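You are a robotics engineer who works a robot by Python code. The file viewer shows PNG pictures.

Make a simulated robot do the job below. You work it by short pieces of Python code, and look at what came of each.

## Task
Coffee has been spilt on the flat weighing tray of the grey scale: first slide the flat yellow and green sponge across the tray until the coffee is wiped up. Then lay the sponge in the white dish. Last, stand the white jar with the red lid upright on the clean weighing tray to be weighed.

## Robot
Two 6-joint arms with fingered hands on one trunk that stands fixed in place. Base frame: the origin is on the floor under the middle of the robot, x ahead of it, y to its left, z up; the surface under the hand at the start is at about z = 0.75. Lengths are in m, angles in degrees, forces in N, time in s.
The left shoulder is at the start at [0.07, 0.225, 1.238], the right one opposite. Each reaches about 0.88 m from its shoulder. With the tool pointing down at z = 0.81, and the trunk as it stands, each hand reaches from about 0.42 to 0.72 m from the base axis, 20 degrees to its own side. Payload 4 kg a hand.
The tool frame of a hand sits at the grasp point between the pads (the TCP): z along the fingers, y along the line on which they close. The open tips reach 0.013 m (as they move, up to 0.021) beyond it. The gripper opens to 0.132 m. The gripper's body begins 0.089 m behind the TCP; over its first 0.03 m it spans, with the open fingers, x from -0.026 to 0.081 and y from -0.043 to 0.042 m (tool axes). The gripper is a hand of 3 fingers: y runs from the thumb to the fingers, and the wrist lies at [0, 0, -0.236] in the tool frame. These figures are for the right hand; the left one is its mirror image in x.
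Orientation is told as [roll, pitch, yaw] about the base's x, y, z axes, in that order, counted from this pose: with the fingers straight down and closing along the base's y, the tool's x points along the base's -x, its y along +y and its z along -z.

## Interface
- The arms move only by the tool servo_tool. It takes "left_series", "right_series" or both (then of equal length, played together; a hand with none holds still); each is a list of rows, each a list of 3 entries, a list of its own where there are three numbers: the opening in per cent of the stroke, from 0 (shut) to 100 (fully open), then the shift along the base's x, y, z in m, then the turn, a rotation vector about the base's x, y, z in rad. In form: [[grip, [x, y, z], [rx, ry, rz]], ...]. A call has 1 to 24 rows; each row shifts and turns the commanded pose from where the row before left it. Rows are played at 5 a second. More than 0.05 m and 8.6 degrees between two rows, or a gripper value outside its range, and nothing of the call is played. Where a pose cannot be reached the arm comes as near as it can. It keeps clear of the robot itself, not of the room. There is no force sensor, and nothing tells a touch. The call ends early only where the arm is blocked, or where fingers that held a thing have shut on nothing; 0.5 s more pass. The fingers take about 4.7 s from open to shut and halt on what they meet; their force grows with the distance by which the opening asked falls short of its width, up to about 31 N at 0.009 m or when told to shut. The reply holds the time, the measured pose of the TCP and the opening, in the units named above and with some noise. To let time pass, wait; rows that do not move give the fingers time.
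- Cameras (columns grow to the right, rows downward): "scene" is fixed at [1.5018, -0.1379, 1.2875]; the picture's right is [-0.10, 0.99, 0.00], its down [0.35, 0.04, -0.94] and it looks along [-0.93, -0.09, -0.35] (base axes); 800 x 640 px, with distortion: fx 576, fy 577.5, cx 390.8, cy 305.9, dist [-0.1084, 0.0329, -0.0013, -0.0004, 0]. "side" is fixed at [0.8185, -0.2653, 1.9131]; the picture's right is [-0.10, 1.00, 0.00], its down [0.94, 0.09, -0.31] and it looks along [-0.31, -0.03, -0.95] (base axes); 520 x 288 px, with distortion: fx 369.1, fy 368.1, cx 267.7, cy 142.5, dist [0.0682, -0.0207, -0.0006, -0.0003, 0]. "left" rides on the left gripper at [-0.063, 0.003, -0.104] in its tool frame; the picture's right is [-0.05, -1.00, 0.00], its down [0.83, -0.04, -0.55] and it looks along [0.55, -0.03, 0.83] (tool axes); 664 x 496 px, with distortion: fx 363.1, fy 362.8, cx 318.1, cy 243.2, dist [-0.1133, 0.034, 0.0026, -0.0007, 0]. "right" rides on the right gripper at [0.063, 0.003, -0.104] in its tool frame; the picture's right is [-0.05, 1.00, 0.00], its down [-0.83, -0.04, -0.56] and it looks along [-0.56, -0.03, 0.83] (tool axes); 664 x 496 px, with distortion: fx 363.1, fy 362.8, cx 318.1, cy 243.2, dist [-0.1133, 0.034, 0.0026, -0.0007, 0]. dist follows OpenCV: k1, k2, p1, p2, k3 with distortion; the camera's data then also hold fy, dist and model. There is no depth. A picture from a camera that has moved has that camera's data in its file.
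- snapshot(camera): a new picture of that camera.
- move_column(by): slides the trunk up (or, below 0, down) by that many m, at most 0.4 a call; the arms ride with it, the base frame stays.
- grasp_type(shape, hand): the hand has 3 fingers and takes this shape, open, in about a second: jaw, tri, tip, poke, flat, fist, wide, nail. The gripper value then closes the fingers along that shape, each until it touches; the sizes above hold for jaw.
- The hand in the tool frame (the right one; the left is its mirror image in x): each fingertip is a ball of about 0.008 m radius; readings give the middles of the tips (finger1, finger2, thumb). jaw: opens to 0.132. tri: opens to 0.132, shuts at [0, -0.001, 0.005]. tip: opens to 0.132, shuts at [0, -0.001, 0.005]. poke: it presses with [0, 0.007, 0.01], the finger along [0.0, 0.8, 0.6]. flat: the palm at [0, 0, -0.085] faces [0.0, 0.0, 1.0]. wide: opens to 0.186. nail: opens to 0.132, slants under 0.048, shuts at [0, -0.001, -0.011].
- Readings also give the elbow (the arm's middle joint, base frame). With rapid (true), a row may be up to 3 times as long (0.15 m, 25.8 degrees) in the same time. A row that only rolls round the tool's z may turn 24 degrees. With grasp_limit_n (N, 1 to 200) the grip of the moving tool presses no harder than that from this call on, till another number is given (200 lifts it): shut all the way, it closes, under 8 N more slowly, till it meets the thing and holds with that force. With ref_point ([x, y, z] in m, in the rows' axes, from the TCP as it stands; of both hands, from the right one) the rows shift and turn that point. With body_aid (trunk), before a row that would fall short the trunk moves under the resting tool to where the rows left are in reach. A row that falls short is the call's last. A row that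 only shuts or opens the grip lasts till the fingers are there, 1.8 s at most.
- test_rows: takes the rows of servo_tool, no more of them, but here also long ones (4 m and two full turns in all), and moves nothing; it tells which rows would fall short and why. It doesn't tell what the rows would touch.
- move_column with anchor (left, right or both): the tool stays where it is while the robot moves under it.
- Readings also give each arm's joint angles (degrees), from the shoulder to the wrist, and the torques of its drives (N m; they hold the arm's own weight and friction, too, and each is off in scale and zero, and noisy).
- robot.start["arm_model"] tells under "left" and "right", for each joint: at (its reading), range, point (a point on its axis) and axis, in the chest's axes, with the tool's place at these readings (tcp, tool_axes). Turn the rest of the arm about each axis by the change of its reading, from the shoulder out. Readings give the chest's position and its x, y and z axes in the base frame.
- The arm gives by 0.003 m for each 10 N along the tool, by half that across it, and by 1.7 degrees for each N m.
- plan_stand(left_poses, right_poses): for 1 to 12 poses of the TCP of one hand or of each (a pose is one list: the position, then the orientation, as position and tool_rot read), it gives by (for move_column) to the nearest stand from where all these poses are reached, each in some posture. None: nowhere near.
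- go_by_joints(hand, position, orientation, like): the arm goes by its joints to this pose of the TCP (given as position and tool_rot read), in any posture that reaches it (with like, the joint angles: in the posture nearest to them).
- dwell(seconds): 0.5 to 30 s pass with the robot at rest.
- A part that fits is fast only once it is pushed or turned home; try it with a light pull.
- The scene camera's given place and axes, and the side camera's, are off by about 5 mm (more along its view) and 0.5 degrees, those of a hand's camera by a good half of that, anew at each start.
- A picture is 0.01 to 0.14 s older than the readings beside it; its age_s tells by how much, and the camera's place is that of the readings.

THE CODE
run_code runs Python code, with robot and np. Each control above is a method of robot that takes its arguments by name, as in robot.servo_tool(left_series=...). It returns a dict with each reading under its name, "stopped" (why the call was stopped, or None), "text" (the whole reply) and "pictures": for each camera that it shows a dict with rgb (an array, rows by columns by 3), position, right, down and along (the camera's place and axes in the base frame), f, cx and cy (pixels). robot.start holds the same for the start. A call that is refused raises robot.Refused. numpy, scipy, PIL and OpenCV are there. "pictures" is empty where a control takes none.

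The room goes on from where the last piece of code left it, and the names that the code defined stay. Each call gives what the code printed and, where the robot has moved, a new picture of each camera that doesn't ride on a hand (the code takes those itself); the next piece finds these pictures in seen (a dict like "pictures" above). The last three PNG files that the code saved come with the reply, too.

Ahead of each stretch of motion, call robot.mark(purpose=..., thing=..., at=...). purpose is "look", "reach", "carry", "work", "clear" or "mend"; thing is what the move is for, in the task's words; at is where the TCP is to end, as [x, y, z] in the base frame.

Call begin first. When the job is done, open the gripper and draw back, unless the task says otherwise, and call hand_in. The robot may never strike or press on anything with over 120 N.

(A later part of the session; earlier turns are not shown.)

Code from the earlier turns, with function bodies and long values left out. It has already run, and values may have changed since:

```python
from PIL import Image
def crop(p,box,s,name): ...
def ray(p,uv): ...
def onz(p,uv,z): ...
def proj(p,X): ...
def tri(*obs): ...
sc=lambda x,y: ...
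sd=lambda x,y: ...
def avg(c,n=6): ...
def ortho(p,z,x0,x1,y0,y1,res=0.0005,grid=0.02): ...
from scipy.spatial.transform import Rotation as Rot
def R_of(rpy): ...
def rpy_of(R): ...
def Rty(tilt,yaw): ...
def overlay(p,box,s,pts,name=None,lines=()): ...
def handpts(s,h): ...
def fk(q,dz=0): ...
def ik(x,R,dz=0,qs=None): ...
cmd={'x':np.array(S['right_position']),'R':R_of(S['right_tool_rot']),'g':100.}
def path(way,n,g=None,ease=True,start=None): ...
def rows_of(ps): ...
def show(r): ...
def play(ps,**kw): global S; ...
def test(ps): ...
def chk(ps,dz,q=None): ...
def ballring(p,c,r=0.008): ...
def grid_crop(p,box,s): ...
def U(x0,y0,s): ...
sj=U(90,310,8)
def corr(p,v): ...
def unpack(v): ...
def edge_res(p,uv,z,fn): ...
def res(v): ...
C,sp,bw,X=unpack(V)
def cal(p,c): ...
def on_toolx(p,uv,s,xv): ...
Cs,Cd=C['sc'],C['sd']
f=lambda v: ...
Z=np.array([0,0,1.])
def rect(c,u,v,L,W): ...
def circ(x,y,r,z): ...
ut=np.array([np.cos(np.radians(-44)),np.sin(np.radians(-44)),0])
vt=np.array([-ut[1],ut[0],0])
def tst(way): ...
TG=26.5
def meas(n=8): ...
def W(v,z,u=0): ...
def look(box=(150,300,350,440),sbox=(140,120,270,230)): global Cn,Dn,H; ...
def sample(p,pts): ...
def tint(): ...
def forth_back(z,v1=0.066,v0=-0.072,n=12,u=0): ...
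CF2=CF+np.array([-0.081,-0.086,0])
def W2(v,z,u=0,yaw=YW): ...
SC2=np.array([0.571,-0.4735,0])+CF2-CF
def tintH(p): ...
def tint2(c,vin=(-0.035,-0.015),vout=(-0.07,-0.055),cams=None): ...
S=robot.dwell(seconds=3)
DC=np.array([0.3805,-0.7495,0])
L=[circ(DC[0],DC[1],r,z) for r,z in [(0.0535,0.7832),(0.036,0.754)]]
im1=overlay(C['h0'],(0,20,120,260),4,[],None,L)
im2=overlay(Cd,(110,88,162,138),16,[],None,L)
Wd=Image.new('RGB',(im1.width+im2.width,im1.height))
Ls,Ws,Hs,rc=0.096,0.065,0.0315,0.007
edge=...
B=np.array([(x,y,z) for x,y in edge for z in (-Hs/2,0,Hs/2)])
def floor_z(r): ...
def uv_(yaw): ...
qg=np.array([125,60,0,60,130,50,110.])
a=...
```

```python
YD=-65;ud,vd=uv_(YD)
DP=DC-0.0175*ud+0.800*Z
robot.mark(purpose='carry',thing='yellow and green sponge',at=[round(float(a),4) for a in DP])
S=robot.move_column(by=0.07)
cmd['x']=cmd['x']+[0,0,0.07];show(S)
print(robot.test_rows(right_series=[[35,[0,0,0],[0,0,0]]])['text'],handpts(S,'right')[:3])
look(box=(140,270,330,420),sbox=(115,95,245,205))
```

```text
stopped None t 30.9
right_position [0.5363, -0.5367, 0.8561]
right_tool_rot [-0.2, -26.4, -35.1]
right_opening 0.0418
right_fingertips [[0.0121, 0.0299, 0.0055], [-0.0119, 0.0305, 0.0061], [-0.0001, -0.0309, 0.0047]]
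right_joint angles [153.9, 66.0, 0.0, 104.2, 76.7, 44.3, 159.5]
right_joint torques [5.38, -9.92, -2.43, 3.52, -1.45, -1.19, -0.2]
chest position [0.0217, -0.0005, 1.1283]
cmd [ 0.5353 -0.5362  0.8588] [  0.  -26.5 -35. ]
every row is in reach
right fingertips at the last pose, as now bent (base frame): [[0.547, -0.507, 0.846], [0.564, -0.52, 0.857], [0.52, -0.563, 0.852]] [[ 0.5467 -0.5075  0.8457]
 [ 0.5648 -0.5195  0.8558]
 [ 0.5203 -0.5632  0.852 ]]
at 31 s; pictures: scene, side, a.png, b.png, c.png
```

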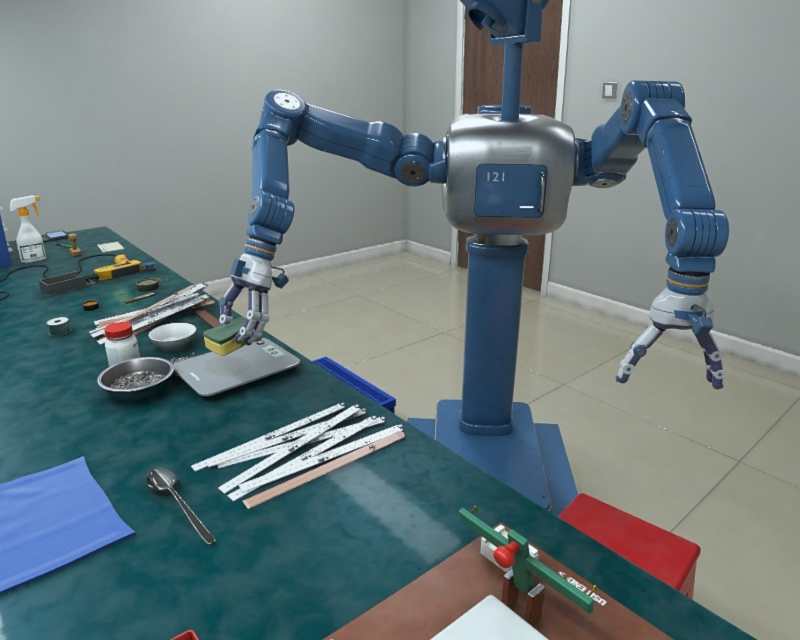

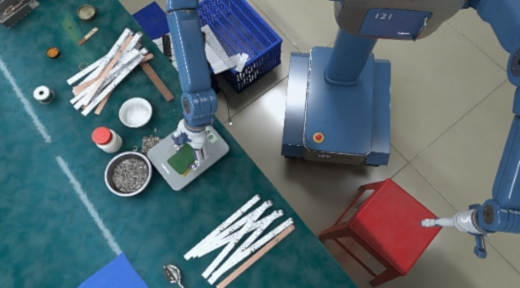

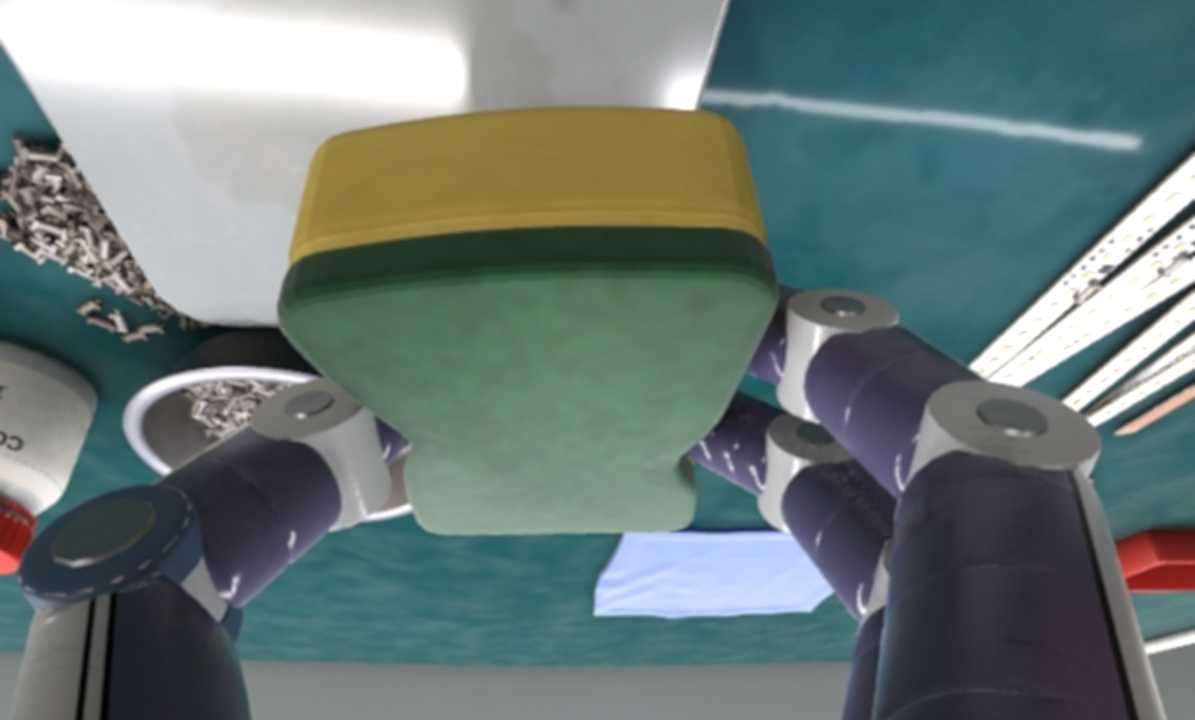

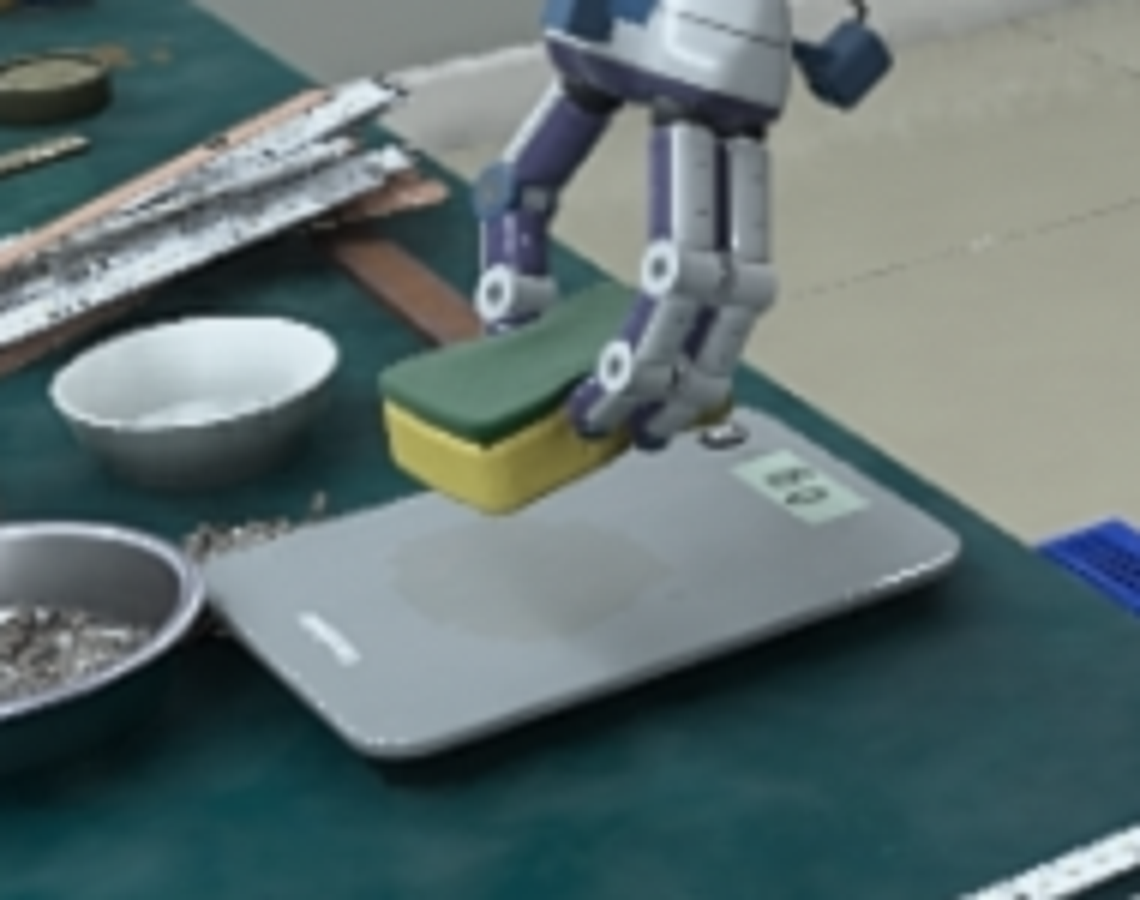

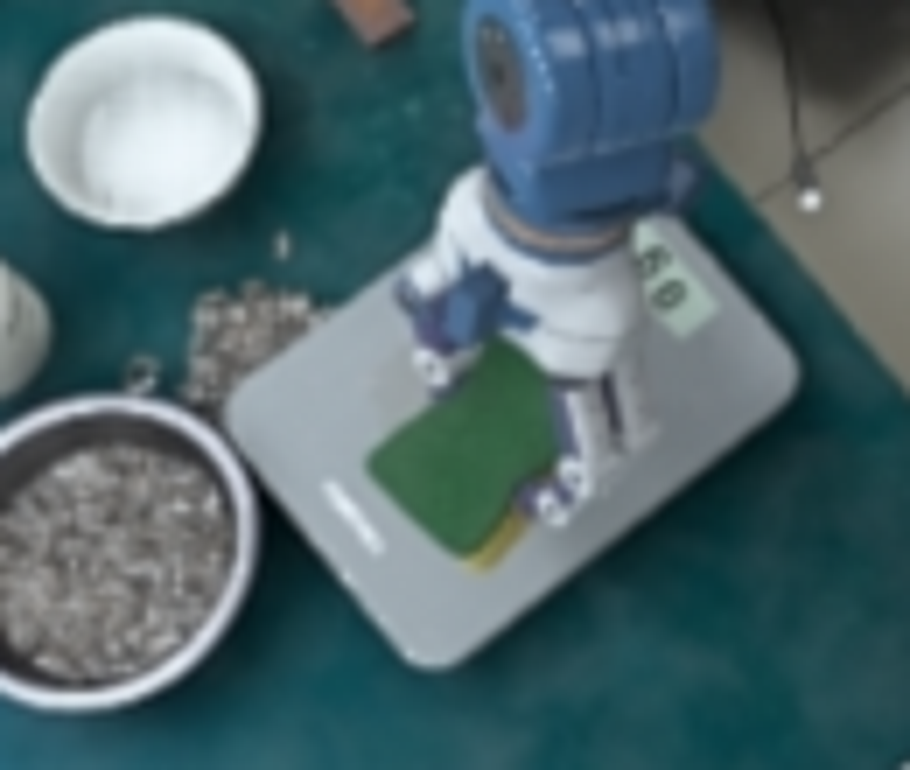

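```python
cmd['x']=np.array([0.5360,-0.5364,0.8565])
DZ=-0.109
DA=DC-0.0175*ud+0.836*Z
way=[([0.520,-0.580,0.853],Rty(10,-42)),([0.480,-0.650,0.847],Rty(0,-51)),([0.425,-0.705,0.842],Rty(-3,-59)),(DA,Rty(-3,YD))]
ps=path(way,16)
ps2=path([(DC-0.0175*ud+0.801*Z,Rty(1,YD))],6,start=dict(x=DA,R=way[-1][1],g=35))
chk(ps+ps2,DZ);test(ps+ps2)
t=robot.test_rows(right_series=rows_of(ps+ps2))['text']
```

```text
[ 0.5351 -0.54    0.8562] [  0. -25. -36.] [153.  65.   0. 102.  81.  44. 157.] 0.0
[ 0.5333 -0.5461  0.8557] [  0. -22. -37.] [152.  64.   0. 100.  87.  44. 152.] 0.0
[ 0.5303 -0.5548  0.8551] [  0. -19. -38.] [150.  62.   0.  96.  96.  44. 146.] 0.0
[ 0.5258 -0.5662  0.8541] [  0. -15. -40.] [148.  60.   0.  90. 107.  46. 139.] 0.0
[ 0.5198 -0.5804  0.853 ] [  0. -10. -42.] [144.  58.   0.  83. 118.  49. 130.] 0.0
[ 0.5115 -0.598   0.8515] [  0.  -7. -44.] [142.  58.   0.  79. 124.  52. 126.] 0.0
[ 0.5004 -0.6186  0.8497] [  0.  -4. -47.] [140.  59.   0.  73. 129.  55. 121.] 0.0
[ 0.4871 -0.64    0.8479] [  0.  -1. -50.] [136.  59.   0.  66. 135.  59. 116.] 0.0
[ 0.4722 -0.66    0.8462] [  0.   1. -52.] [134.  60.   0.  61. 138.  62. 114.] 0.0
[ 0.4548 -0.6792  0.8446] [  0.   2. -55.] [134.  63.   0.  58. 138.  64. 112.] 0.0
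[ 0.4366 -0.6959  0.8431] [  0.   2. -57.] [134.  65.   0.  55. 138.  66. 112.] 0.0
[ 0.4194 -0.7089  0.8414] [  0.   3. -60.] [135.  67.   0.  53. 137.  68. 112.] 0.0
[ 0.4036 -0.7188  0.8397] [  0.   3. -62.] [138.  70.   0.  53. 133.  69. 113.] 0.0
[ 0.39   -0.726   0.8381] [ -0.   3. -63.] [142.  74.   0.  54. 128.  70. 115.] 0.0
[ 0.3796 -0.7308  0.8368] [  0.   3. -64.] [146.  76.   0.  54. 124.  72. 116.] 0.0
[ 0.3731 -0.7336  0.836 ] [  0.   3. -65.] [149.  78.   0.  54. 120.  73. 117.] 0.0
[ 0.3731 -0.7336  0.8328] [  0.   3. -65.] [149.  79.   0.  55. 119.  72. 118.] 0.0
[ 0.3731 -0.7336  0.8265] [  0.   2. -65.] [150.  80.   0.  56. 117.  72. 119.] 0.0
[ 0.3731 -0.7336  0.8185] [  0.   1. -65.] [151.  81.   0.  57. 114.  70. 120.] 0.0
[ 0.3731 -0.7336  0.8105] [ -0.   0. -65.] [153.  83.   0.  59. 111.  70. 122.] 0.0
[ 0.3731 -0.7336  0.8042] [ -0.  -1. -65.] [154.  84.   0.  59. 109.  69. 123.] 0.0
[ 0.3731 -0.7336  0.801 ] [ -0.  -1. -65.] [154.  85.   0.  60. 108.  69. 123.] 0.0
max step 0.025970202482856492 5.281370072873902
every row is in reach
right fingertips at the last pose, as now bent (base frame): [[0.396, -0.71, 0.795], [0.405, -0.732, 0.795], [0.345, -0.747, 0.796]]
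at 31 s; pictures: scene, side
```

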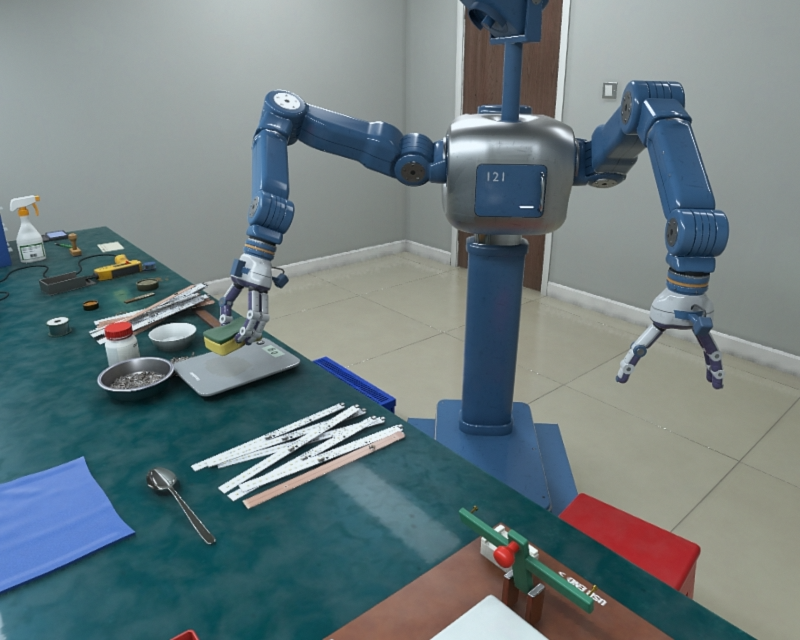

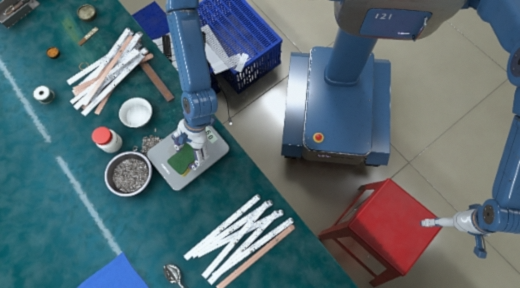

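```python
robot.mark(purpose='carry',thing='yellow and green sponge',at=[round(float(a),4) for a in DP])
play(ps)
def sponge_lines(s,extra=2):
    R=R_of(s['right_tool_rot']);x=np.array(s['right_position'])
    c=x+R@np.array([-0.0003,0,0.0083]);a=np.radians(TG+extra)
    u=R@np.array([-np.cos(a),0,np.sin(a)]);v=R[:,1];n=np.cross(u,v)
    return [rect(c+n*Hs/2,u,v,Ls,Ws),rect(c-n*Hs/2,u,v,Ls,Ws)]
def look2(L,box=(95,260,235,380),sbox=(85,70,195,170)):
    global H,Cn,Dn
    H=cal(avg('right',3),'right');Cn=cal(avg('scene',5),'scene');Dn=cal(avg('side',5),'side')
    overlay(H,(0,0,664,400),1.8,[],'a.png',L);overlay(Cn,box,1100/(box[2]-box[0]),[],'b.png',L);overlay(Dn,sbox,900/(sbox[2]-sbox[0]),[],'c.png',L)
DL=[circ(DC[0],DC[1],r,z) for r,z in [(0.0535,0.7832),(0.036,0.754)]]
look2(DL+sponge_lines(S));H6=H;S6=S
```

```text
stopped None t 35.2
right_position [0.3725, -0.7342, 0.8363]
right_tool_rot [-0.6, 3.7, -65.1]
right_opening 0.042
right_fingertips [[0.0121, 0.0299, 0.0055], [-0.0119, 0.0305, 0.0061], [-0.0001, -0.0309, 0.0047]]
right_joint angles [145.0, 76.4, 0.0, 53.1, 124.0, 72.6, 116.0]
right_joint torques [2.27, -13.76, -1.35, 1.64, -1.23, -0.87, -0.26]
chest position [0.0212, -0.0004, 1.1283]
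cmd [ 0.3731 -0.7336  0.836 ] [  0.   3. -65.]
at 35 s; pictures: scene, side, a.png, b.png, c.png
```

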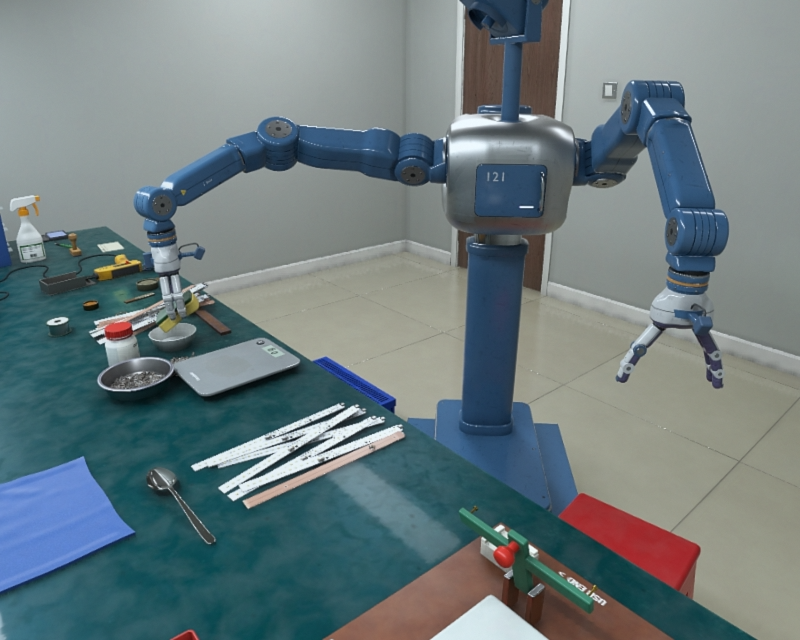

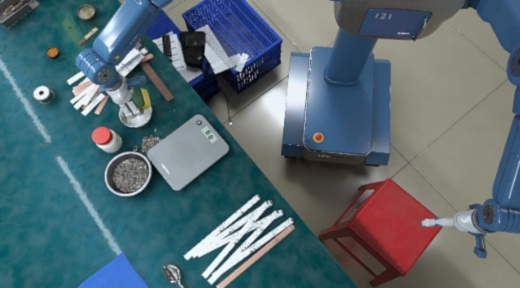

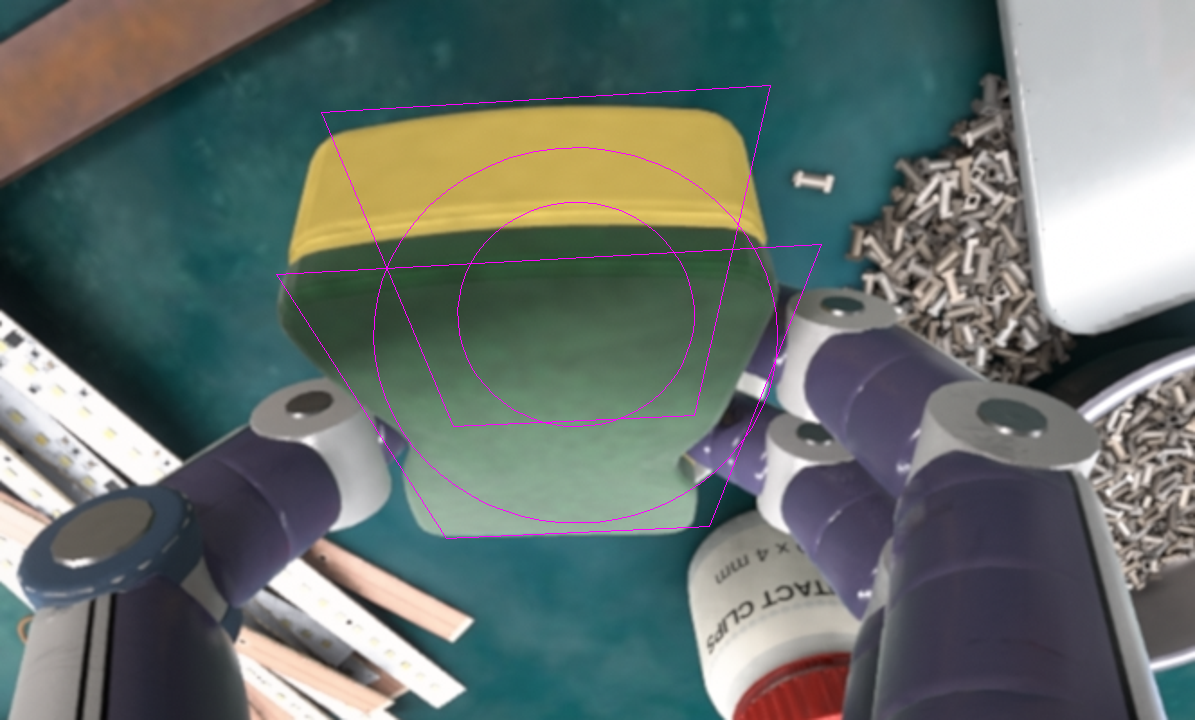

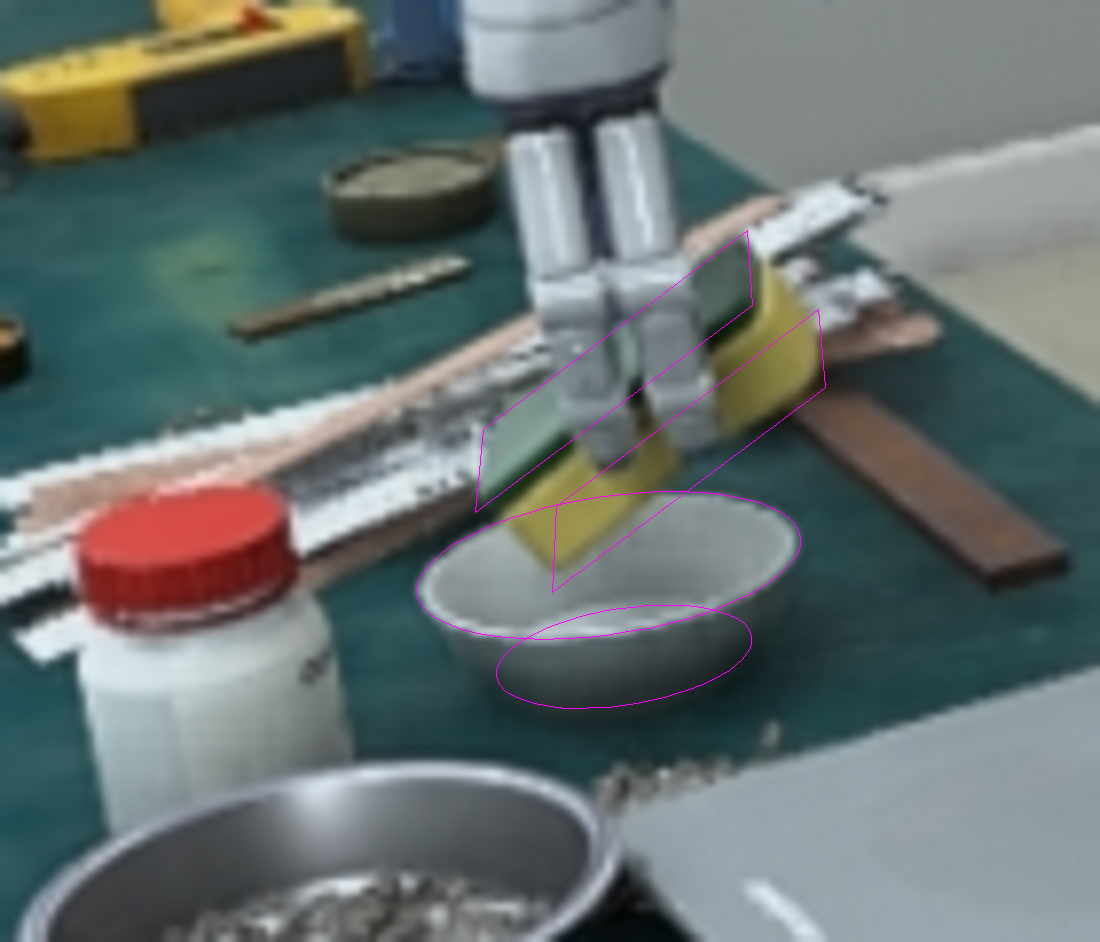

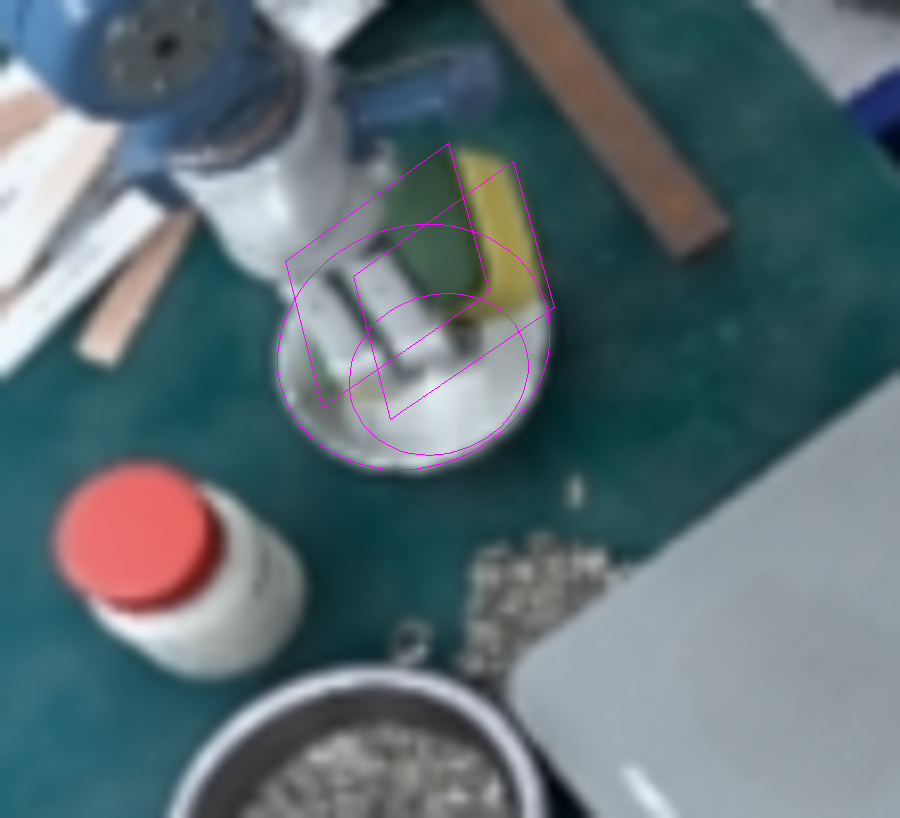

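```python
DP=DC-0.0165*ud+0.0018*vd+0.7995*Z;Rd=Rty(1.5,YD)
ps=path([(DP,Rd)],6)
t=robot.test_rows(right_series=rows_of(ps))['text'];print(t)
robot.mark(purpose='carry',thing='yellow and green sponge',at=[round(float(a),4) for a in DP])
play(ps)
hp_=handpts(S,'right')[:3];print((hp_-DC)@np.array([ud,vd,Z]).T)
if S['stopped'] is None and hp_[:,2].min()>0.7915 and np.linalg.norm(np.array(S['right_position'])-DP)<0.004:
    robot.mark(purpose='clear',thing='yellow and green sponge',at=[round(float(a),4) for a in DP])
    play([(62,DP,Rd)])
look2(DL[:1])
```

```text
every row is in reach
right fingertips at the last pose, as now bent (base frame): [[0.398, -0.71, 0.793], [0.408, -0.732, 0.794], [0.347, -0.747, 0.795]]
stopped None t 36.9
right_position [0.3778, -0.7341, 0.8]
right_tool_rot [-0.4, -0.5, -65.1]
right_opening 0.042
right_fingertips [[0.0121, 0.0299, 0.0055], [-0.0119, 0.0305, 0.0061], [-0.0001, -0.0309, 0.0047]]
right_joint angles [145.4, 79.7, 0.0, 58.3, 117.7, 64.9, 120.7]
right_joint torques [2.44, -13.35, -1.66, 1.43, -1.31, -1.21, -0.31]
chest position [0.022, -0.0004, 1.1286]
cmd [ 0.3752 -0.7338  0.7995] [ -0.   -1.5 -65. ]
[[-0.0271  0.0339  0.7942]
 [-0.0031  0.0345  0.7938]
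 [-0.015  -0.0269  0.7955]]
stopped None t 38.1
right_position [0.378, -0.7342, 0.8004]
right_tool_rot [-0.3, -0.4, -65.1]
right_opening 0.082
right_fingertips [[0.0122, 0.0487, 0.0044], [-0.0119, 0.0492, 0.0051], [-0.0007, -0.0495, 0.0041]]
right_joint angles [145.5, 79.7, 0.0, 58.3, 117.6, 65.0, 120.6]
right_joint torques [1.44, -13.76, -1.92, 0.81, -1.16, -1.22, -0.28]
chest position [0.0221, -0.0004, 1.1286]
cmd [ 0.3752 -0.7338  0.7995] [ -0.   -1.5 -65. ]
at 38 s; pictures: scene, side, a.png, b.png, c.png
```

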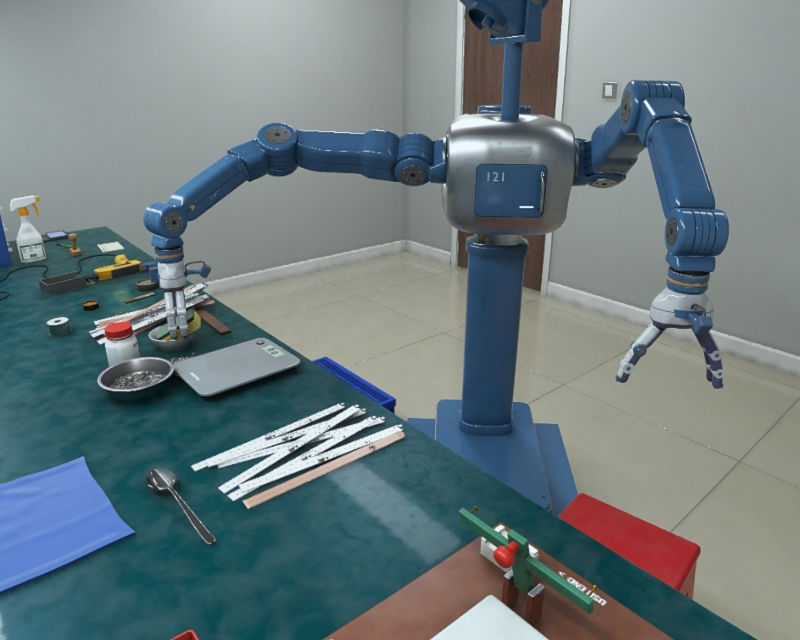

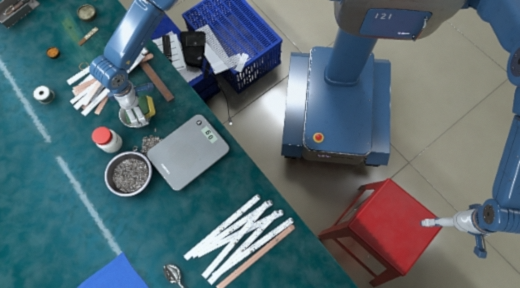

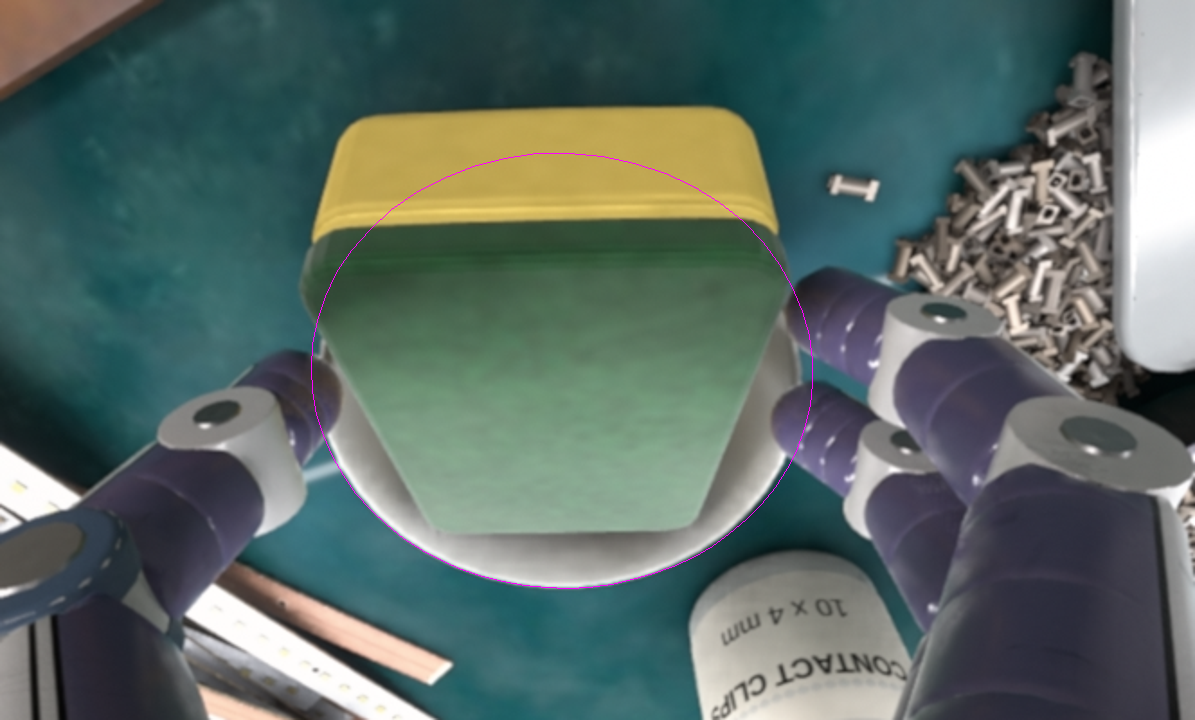

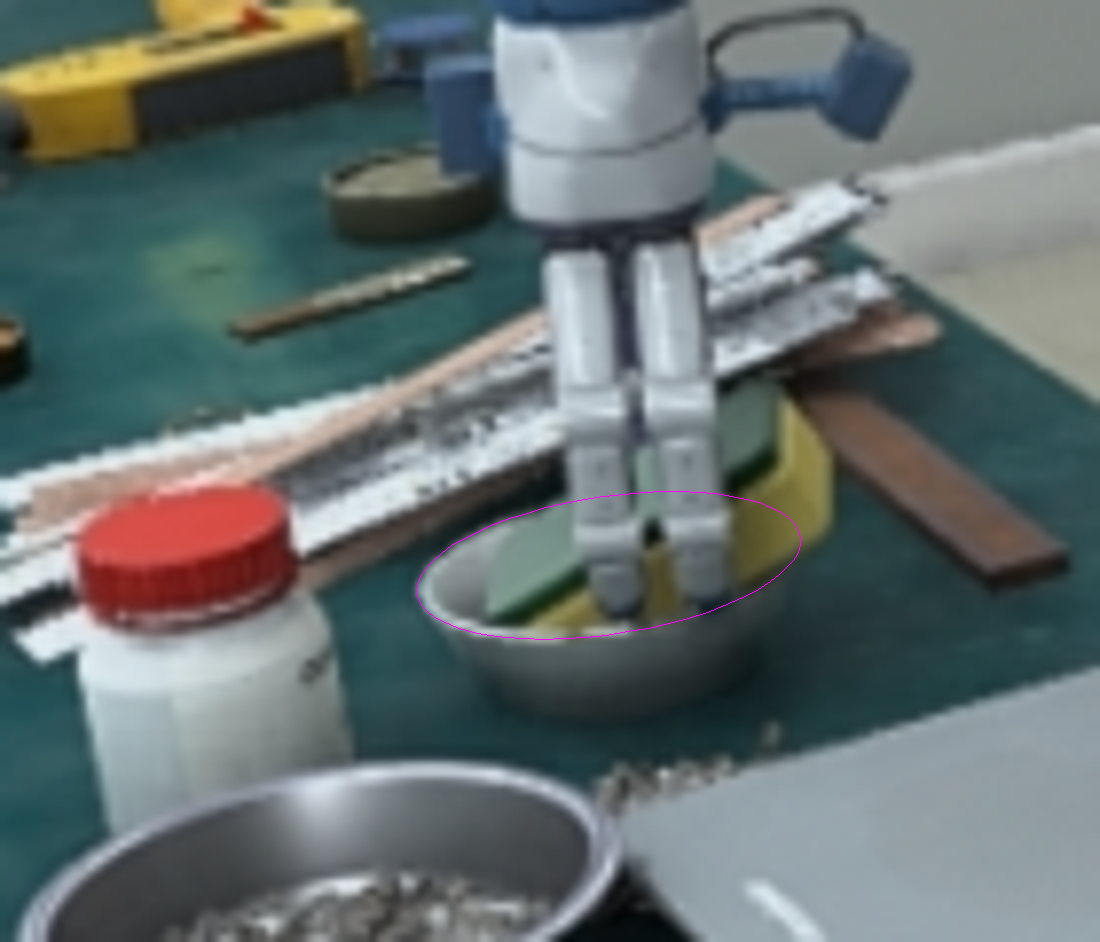

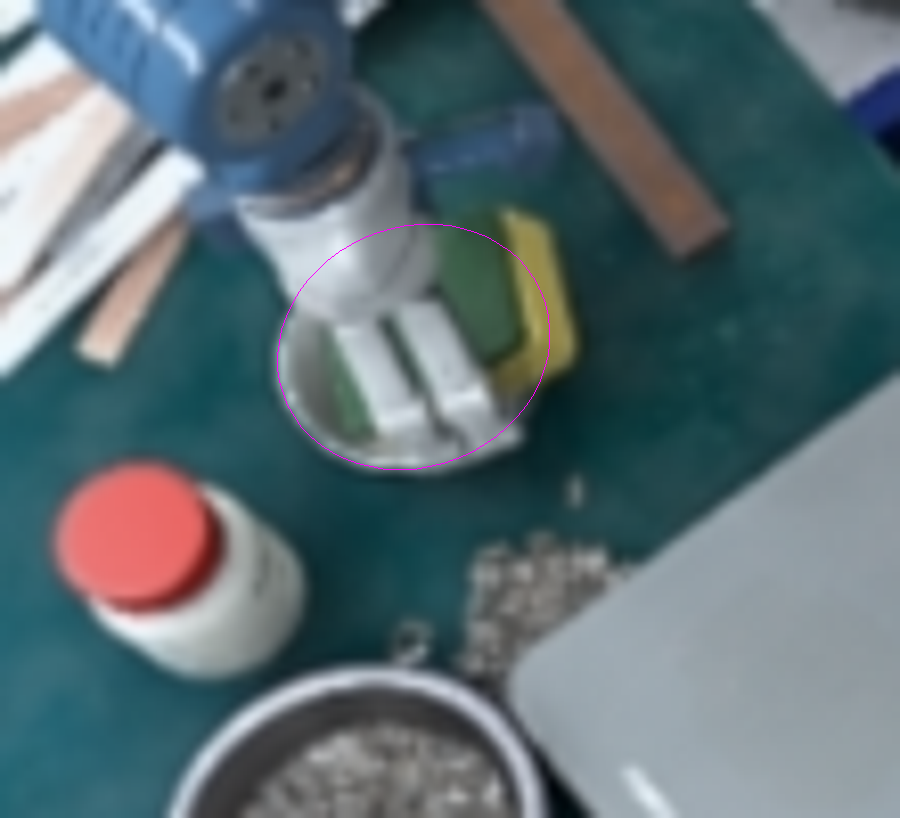

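```python
def scale_pose(p,box=(0.33,0.74,-0.72,-0.31),seed=None):
    im=np.array(ortho(p,0.769,*box,res=0.0005,grid=0)).astype(int)
    m=((im[...,0]>85)|((im[...,0]>im[...,2]))).astype(np.uint8)
    xs=box[0]+np.arange(m.shape[0])*0.0005;ys=box[2]+np.arange(m.shape[1])*0.0005
    Y,X=np.meshgrid(ys,xs);u,v=uv_(-45)
    uu=(X-seed[0])*u[0]+(Y-seed[1])*u[1];vv=(X-seed[0])*v[0]+(Y-seed[1])*v[1]
    out=[]
    for (a,b,rng,s,e) in [(vv,uu,(-0.08,-0.04),1,0.085),(vv,uu,(0.04,0.08),1,0.085),(vv,uu,(-0.08,-0.04),-1,0.085),(vv,uu,(-0.01,0.03),-1,0.085),(uu,vv,(0.02,0.06),1,0.11),(uu,vv,(0.02,0.06),-1,0.11)]:
        k=(b>rng[0])&(b<rng[1])&(abs(s*a-e)<0.01);out.append(s*(e-0.01+0.02*m[k].mean()))
    return np.array(out)
SC0=np.array([0.5712,-0.4735,0]);SC2=SC0+[-0.081,-0.086,0]
print(scale_pose(Cd,seed=SC0),scale_pose(Dn,seed=SC2),scale_pose(C['h0'],seed=SC0))
u5,v5=uv_(-45)
cmd['x']=np.array([0.3755,-0.7338,0.7995])
print(robot.test_rows(right_series=[[62,[0,0,0],[0,0,0]]])['text'],handpts(S,'right')[:3])
TH=np.array([0,-0.0495,0.004])
def thumb_at(x,R): return np.array(x)-R@TH
Rp0=R_of([12,3,-45]);Rp1=R_of([12,-6,-45])
T0=SC2-0.099*v5+0.765*Z
way=[(DP+0.002*ud+0.035*Z,Rty(-3.5,YD)),(DP+[0.018,0.012,0.051],Rty(-5,-62)),([0.425,-0.665,0.848],R_of([3,6,-53])),(thumb_at(T0+0.030*Z-0.003*v5,R_of([10,5,-46])),R_of([10,5,-46])),(thumb_at(T0,Rp0),Rp0)]
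ps=path(way,17)
T1=T0+(SC0-SC2)+0.010*v5
ps2=path([(thumb_at(T1,Rp1),Rp1)],14,start=dict(x=ps[-1][1],R=Rp0,g=62))
chk(ps+ps2,DZ,qg);test(ps+ps2[1::2])
for g,x,R in ps: print(((x+R@TH)-DC)@np.array([ud,vd,Z]).T,((x+R@TH)-SC2)@np.array([u5,v5]).T)
```

```text
[ 0.0859  0.086  -0.0851 -0.0852  0.1116 -0.1095] [ 0.0844  0.0878 -0.0864 -0.0849  0.1115 -0.1097] [ 0.0861  0.0861 -0.0858 -0.0867  0.1114 -0.11  ]
every row is in reach
right fingertips at the last pose, as now bent (base frame): [[0.415, -0.703, 0.794], [0.425, -0.724, 0.795], [0.33, -0.755, 0.796]] [[ 0.417  -0.7027  0.7957]
 [ 0.4276 -0.7243  0.7951]
 [ 0.3334 -0.7557  0.7966]]
[ 0.3755 -0.7344  0.8053] [  0.  -1. -65.] [151.  82.   0.  59. 112.  68. 122.] 0.0
[ 0.3756 -0.7351  0.814 ] [  0.   0. -65.] [149.  80.   0.  57. 116.  68. 120.] 0.0
[ 0.3757 -0.7355  0.8245] [  0.   2. -65.] [146.  78.   0.  55. 121.  70. 117.] 0.0
[ 0.3761 -0.7356  0.8353] [ -0.   4. -65.] [142.  75.   0.  52. 128.  71. 114.] 0.0
[ 0.3855 -0.7286  0.8471] [ -0.   4. -63.] [141.  73.   0.  51. 131.  73. 113.] 0.0
[ 0.3971 -0.7169  0.8505] [  0.   5. -61.] [139.  71.   0.  52. 133.  73. 111.] 0.0
[ 0.4068 -0.7018  0.8501] [  1.   5. -59.] [141.  71.   0.  55. 132.  72. 112.] 0.0
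[ 0.4159 -0.6839  0.8493] [  2.   6. -56.] [143.  71.   0.  59. 131.  71. 112.] 0.0
[ 0.4245 -0.6661  0.8481] [  3.   6. -53.] [144.  70.   0.  62. 130.  70. 113.] 0.0
[ 0.433  -0.6477  0.8442] [  5.   6. -51.] [146.  71.   0.  66. 129.  69. 114.] 0.0
[ 0.4414 -0.6282  0.836 ] [  6.   6. -50.] [147.  71.   0.  69. 129.  66. 115.] 0.0
[ 0.4481 -0.6122  0.8255] [  8.   5. -48.] [146.  71.   0.  72. 130.  63. 114.] 0.0
[ 0.4522 -0.6022  0.8147] [  9.   5. -47.] [144.  71.   0.  73. 131.  61. 113.] 0.0
[ 0.4536 -0.5985  0.8049] [ 10.   5. -46.] [142.  71.   0.  73. 133.  58. 111.] 0.0
[ 0.4541 -0.5971  0.7943] [ 11.   4. -45.] [141.  71.   0.  74. 134.  56. 110.] 0.0
[ 0.4543 -0.5965  0.7851] [ 12.   3. -45.] [140.  71.   0.  74. 135.  54. 109.] 0.0
[ 0.4544 -0.5964  0.7792] [ 12.   3. -45.] [139.  71.   0.  74. 136.  53. 108.] 0.0
[ 0.4567 -0.5938  0.7792] [ 12.   3. -45.] [139.  71.   0.  75. 136.  52. 108.] 0.0
[ 0.4607 -0.5895  0.7792] [ 12.   2. -45.] [138.  70.   0.  75. 136.  51. 109.] 0.0
[ 0.4661 -0.5836  0.7792] [ 12.   2. -45.] [138.  70.   0.  76. 136.  50. 110.] 0.0
[ 0.4728 -0.5763  0.7792] [ 12.   1. -45.] [138.  68.   0.  78. 136.  48. 111.] 0.0
[ 0.4805 -0.5678  0.7792] [ 12.   0. -45.] [137.  67.   0.  79. 136.  46. 112.] 0.0
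[ 0.4889 -0.5586  0.7792] [ 12.  -1. -45.] [136.  65.   0.  80. 137.  44. 114.] 0.0
[ 0.4976 -0.5491  0.7792] [ 12.  -1. -45.] [135.  63.   0.  82. 137.  41. 115.] 0.0
[ 0.5064 -0.5395  0.7791] [ 12.  -2. -45.] [134.  61.   0.  83. 138.  39. 117.] 0.0
[ 0.5148 -0.5303  0.7791] [ 12.  -3. -45.] [134.  59.   0.  84. 139.  37. 118.] 0.0
[ 0.5225 -0.5219  0.7791] [ 12.  -4. -45.] [133.  57.   0.  85. 140.  35. 119.] 0.0
[ 0.5292 -0.5145  0.7791] [ 12.  -5. -45.] [132.  55.   0.  85. 141.  33. 120.] 0.0
[ 0.5346 -0.5086  0.7791] [ 12.  -5. -45.] [131.  54.   0.  86. 141.  32. 120.] 0.0
[ 0.5385 -0.5043  0.7791] [ 12.  -6. -45.] [131.  53.   0.  86. 142.  31. 121.] 0.0
[ 0.5409 -0.5017  0.7791] [ 12.  -6. -45.] [131.  52.   0.  86. 142.  30. 121.] 0.0
max step 0.02597729358190469 2.7555156235091802
every row is in reach
right fingertips at the last pose, as now bent (base frame): [[0.567, -0.459, 0.783], [0.583, -0.476, 0.786], [0.508, -0.537, 0.765]]
[-0.0157 -0.0477  0.8013] [ 0.0257 -0.2513]
[-0.0151 -0.0479  0.81  ] [ 0.0262 -0.2518]
[-0.0148 -0.0479  0.8205] [ 0.0265 -0.2519]
[-0.0146 -0.0476  0.8314] [ 0.0267 -0.2516]
[-0.0155 -0.0361  0.8431] [ 0.0299 -0.2406]
[-0.0194 -0.0206  0.8462] [ 0.0315 -0.2246]
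[-0.027  -0.0052  0.8451] [ 0.0296 -0.2076]
[-0.0372  0.011   0.8435] [ 0.0256 -0.1888]
[-0.0476  0.0268  0.8416] [ 0.0212 -0.1705]
[-0.0594  0.0428  0.8363] [ 0.0156 -0.1514]
[-0.0722  0.0592  0.8266] [ 0.0092 -0.1316]
[-0.0829  0.0726  0.8149] [ 0.0038 -0.1154]
[-0.0892  0.0811  0.803 ] [ 0.0006 -0.1052]
[-0.0912  0.0843  0.7922] [-0.0001 -0.1015]
[-0.0919  0.0857  0.7809] [-0.0002 -0.0999]
[-0.0921  0.0864  0.7712] [-0.0002 -0.0992]
[-0.092   0.0867  0.765 ] [-0.    -0.099]
at 38 s; pictures: scene, side
```

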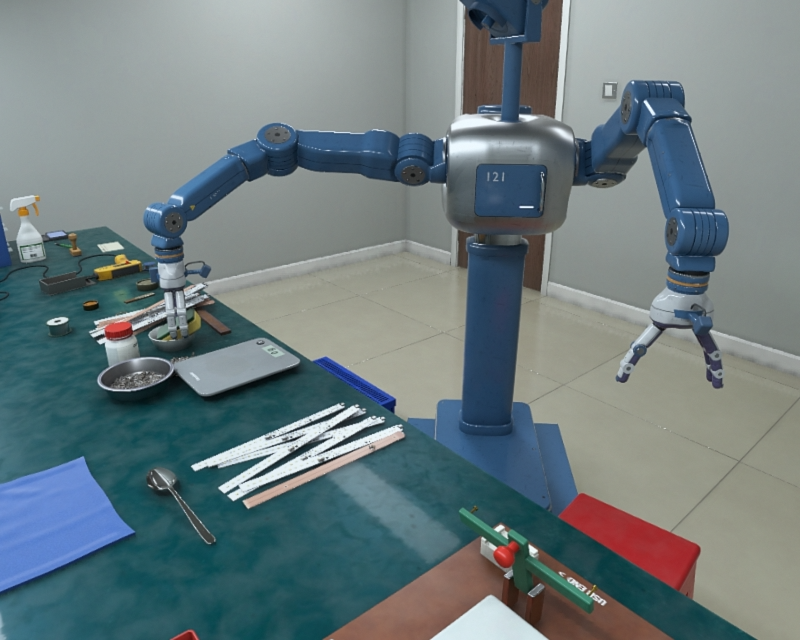

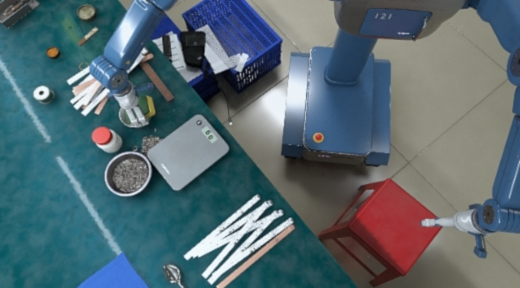

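```python
robot.mark(purpose='mend',thing='grey scale',at=[round(float(a),4) for a in ps[-1][1]])
play(ps,grasp_limit_n=20)
hp_=handpts(S,'right')[:3];print((hp_-SC2)@np.array([u5,v5,Z]).T)
look2([],box=(130,270,310,410),sbox=(100,70,240,200))
```

```text
stopped None t 42.3
right_position [0.4533, -0.5973, 0.7805]
right_tool_rot [11.8, 3.6, -45.2]
right_opening 0.0822
right_fingertips [[0.0122, 0.0487, 0.0044], [-0.0119, 0.0492, 0.0051], [-0.0007, -0.0495, 0.0041]]
right_joint angles [137.9, 70.5, 0.0, 73.6, 137.1, 53.0, 107.2]
right_joint torques [4.62, -10.43, -2.22, 1.55, -1.15, -1.08, -0.27]
chest position [0.022, -0.0004, 1.1286]
cmd [ 0.4544 -0.5964  0.7792] [ 12.   3. -45.]
[[-0.011  -0.0042  0.7869]
 [ 0.013  -0.0037  0.7848]
 [ 0.0003 -0.1004  0.7663]]
at 42 s; pictures: scene, side, a.png, b.png, c.png
```

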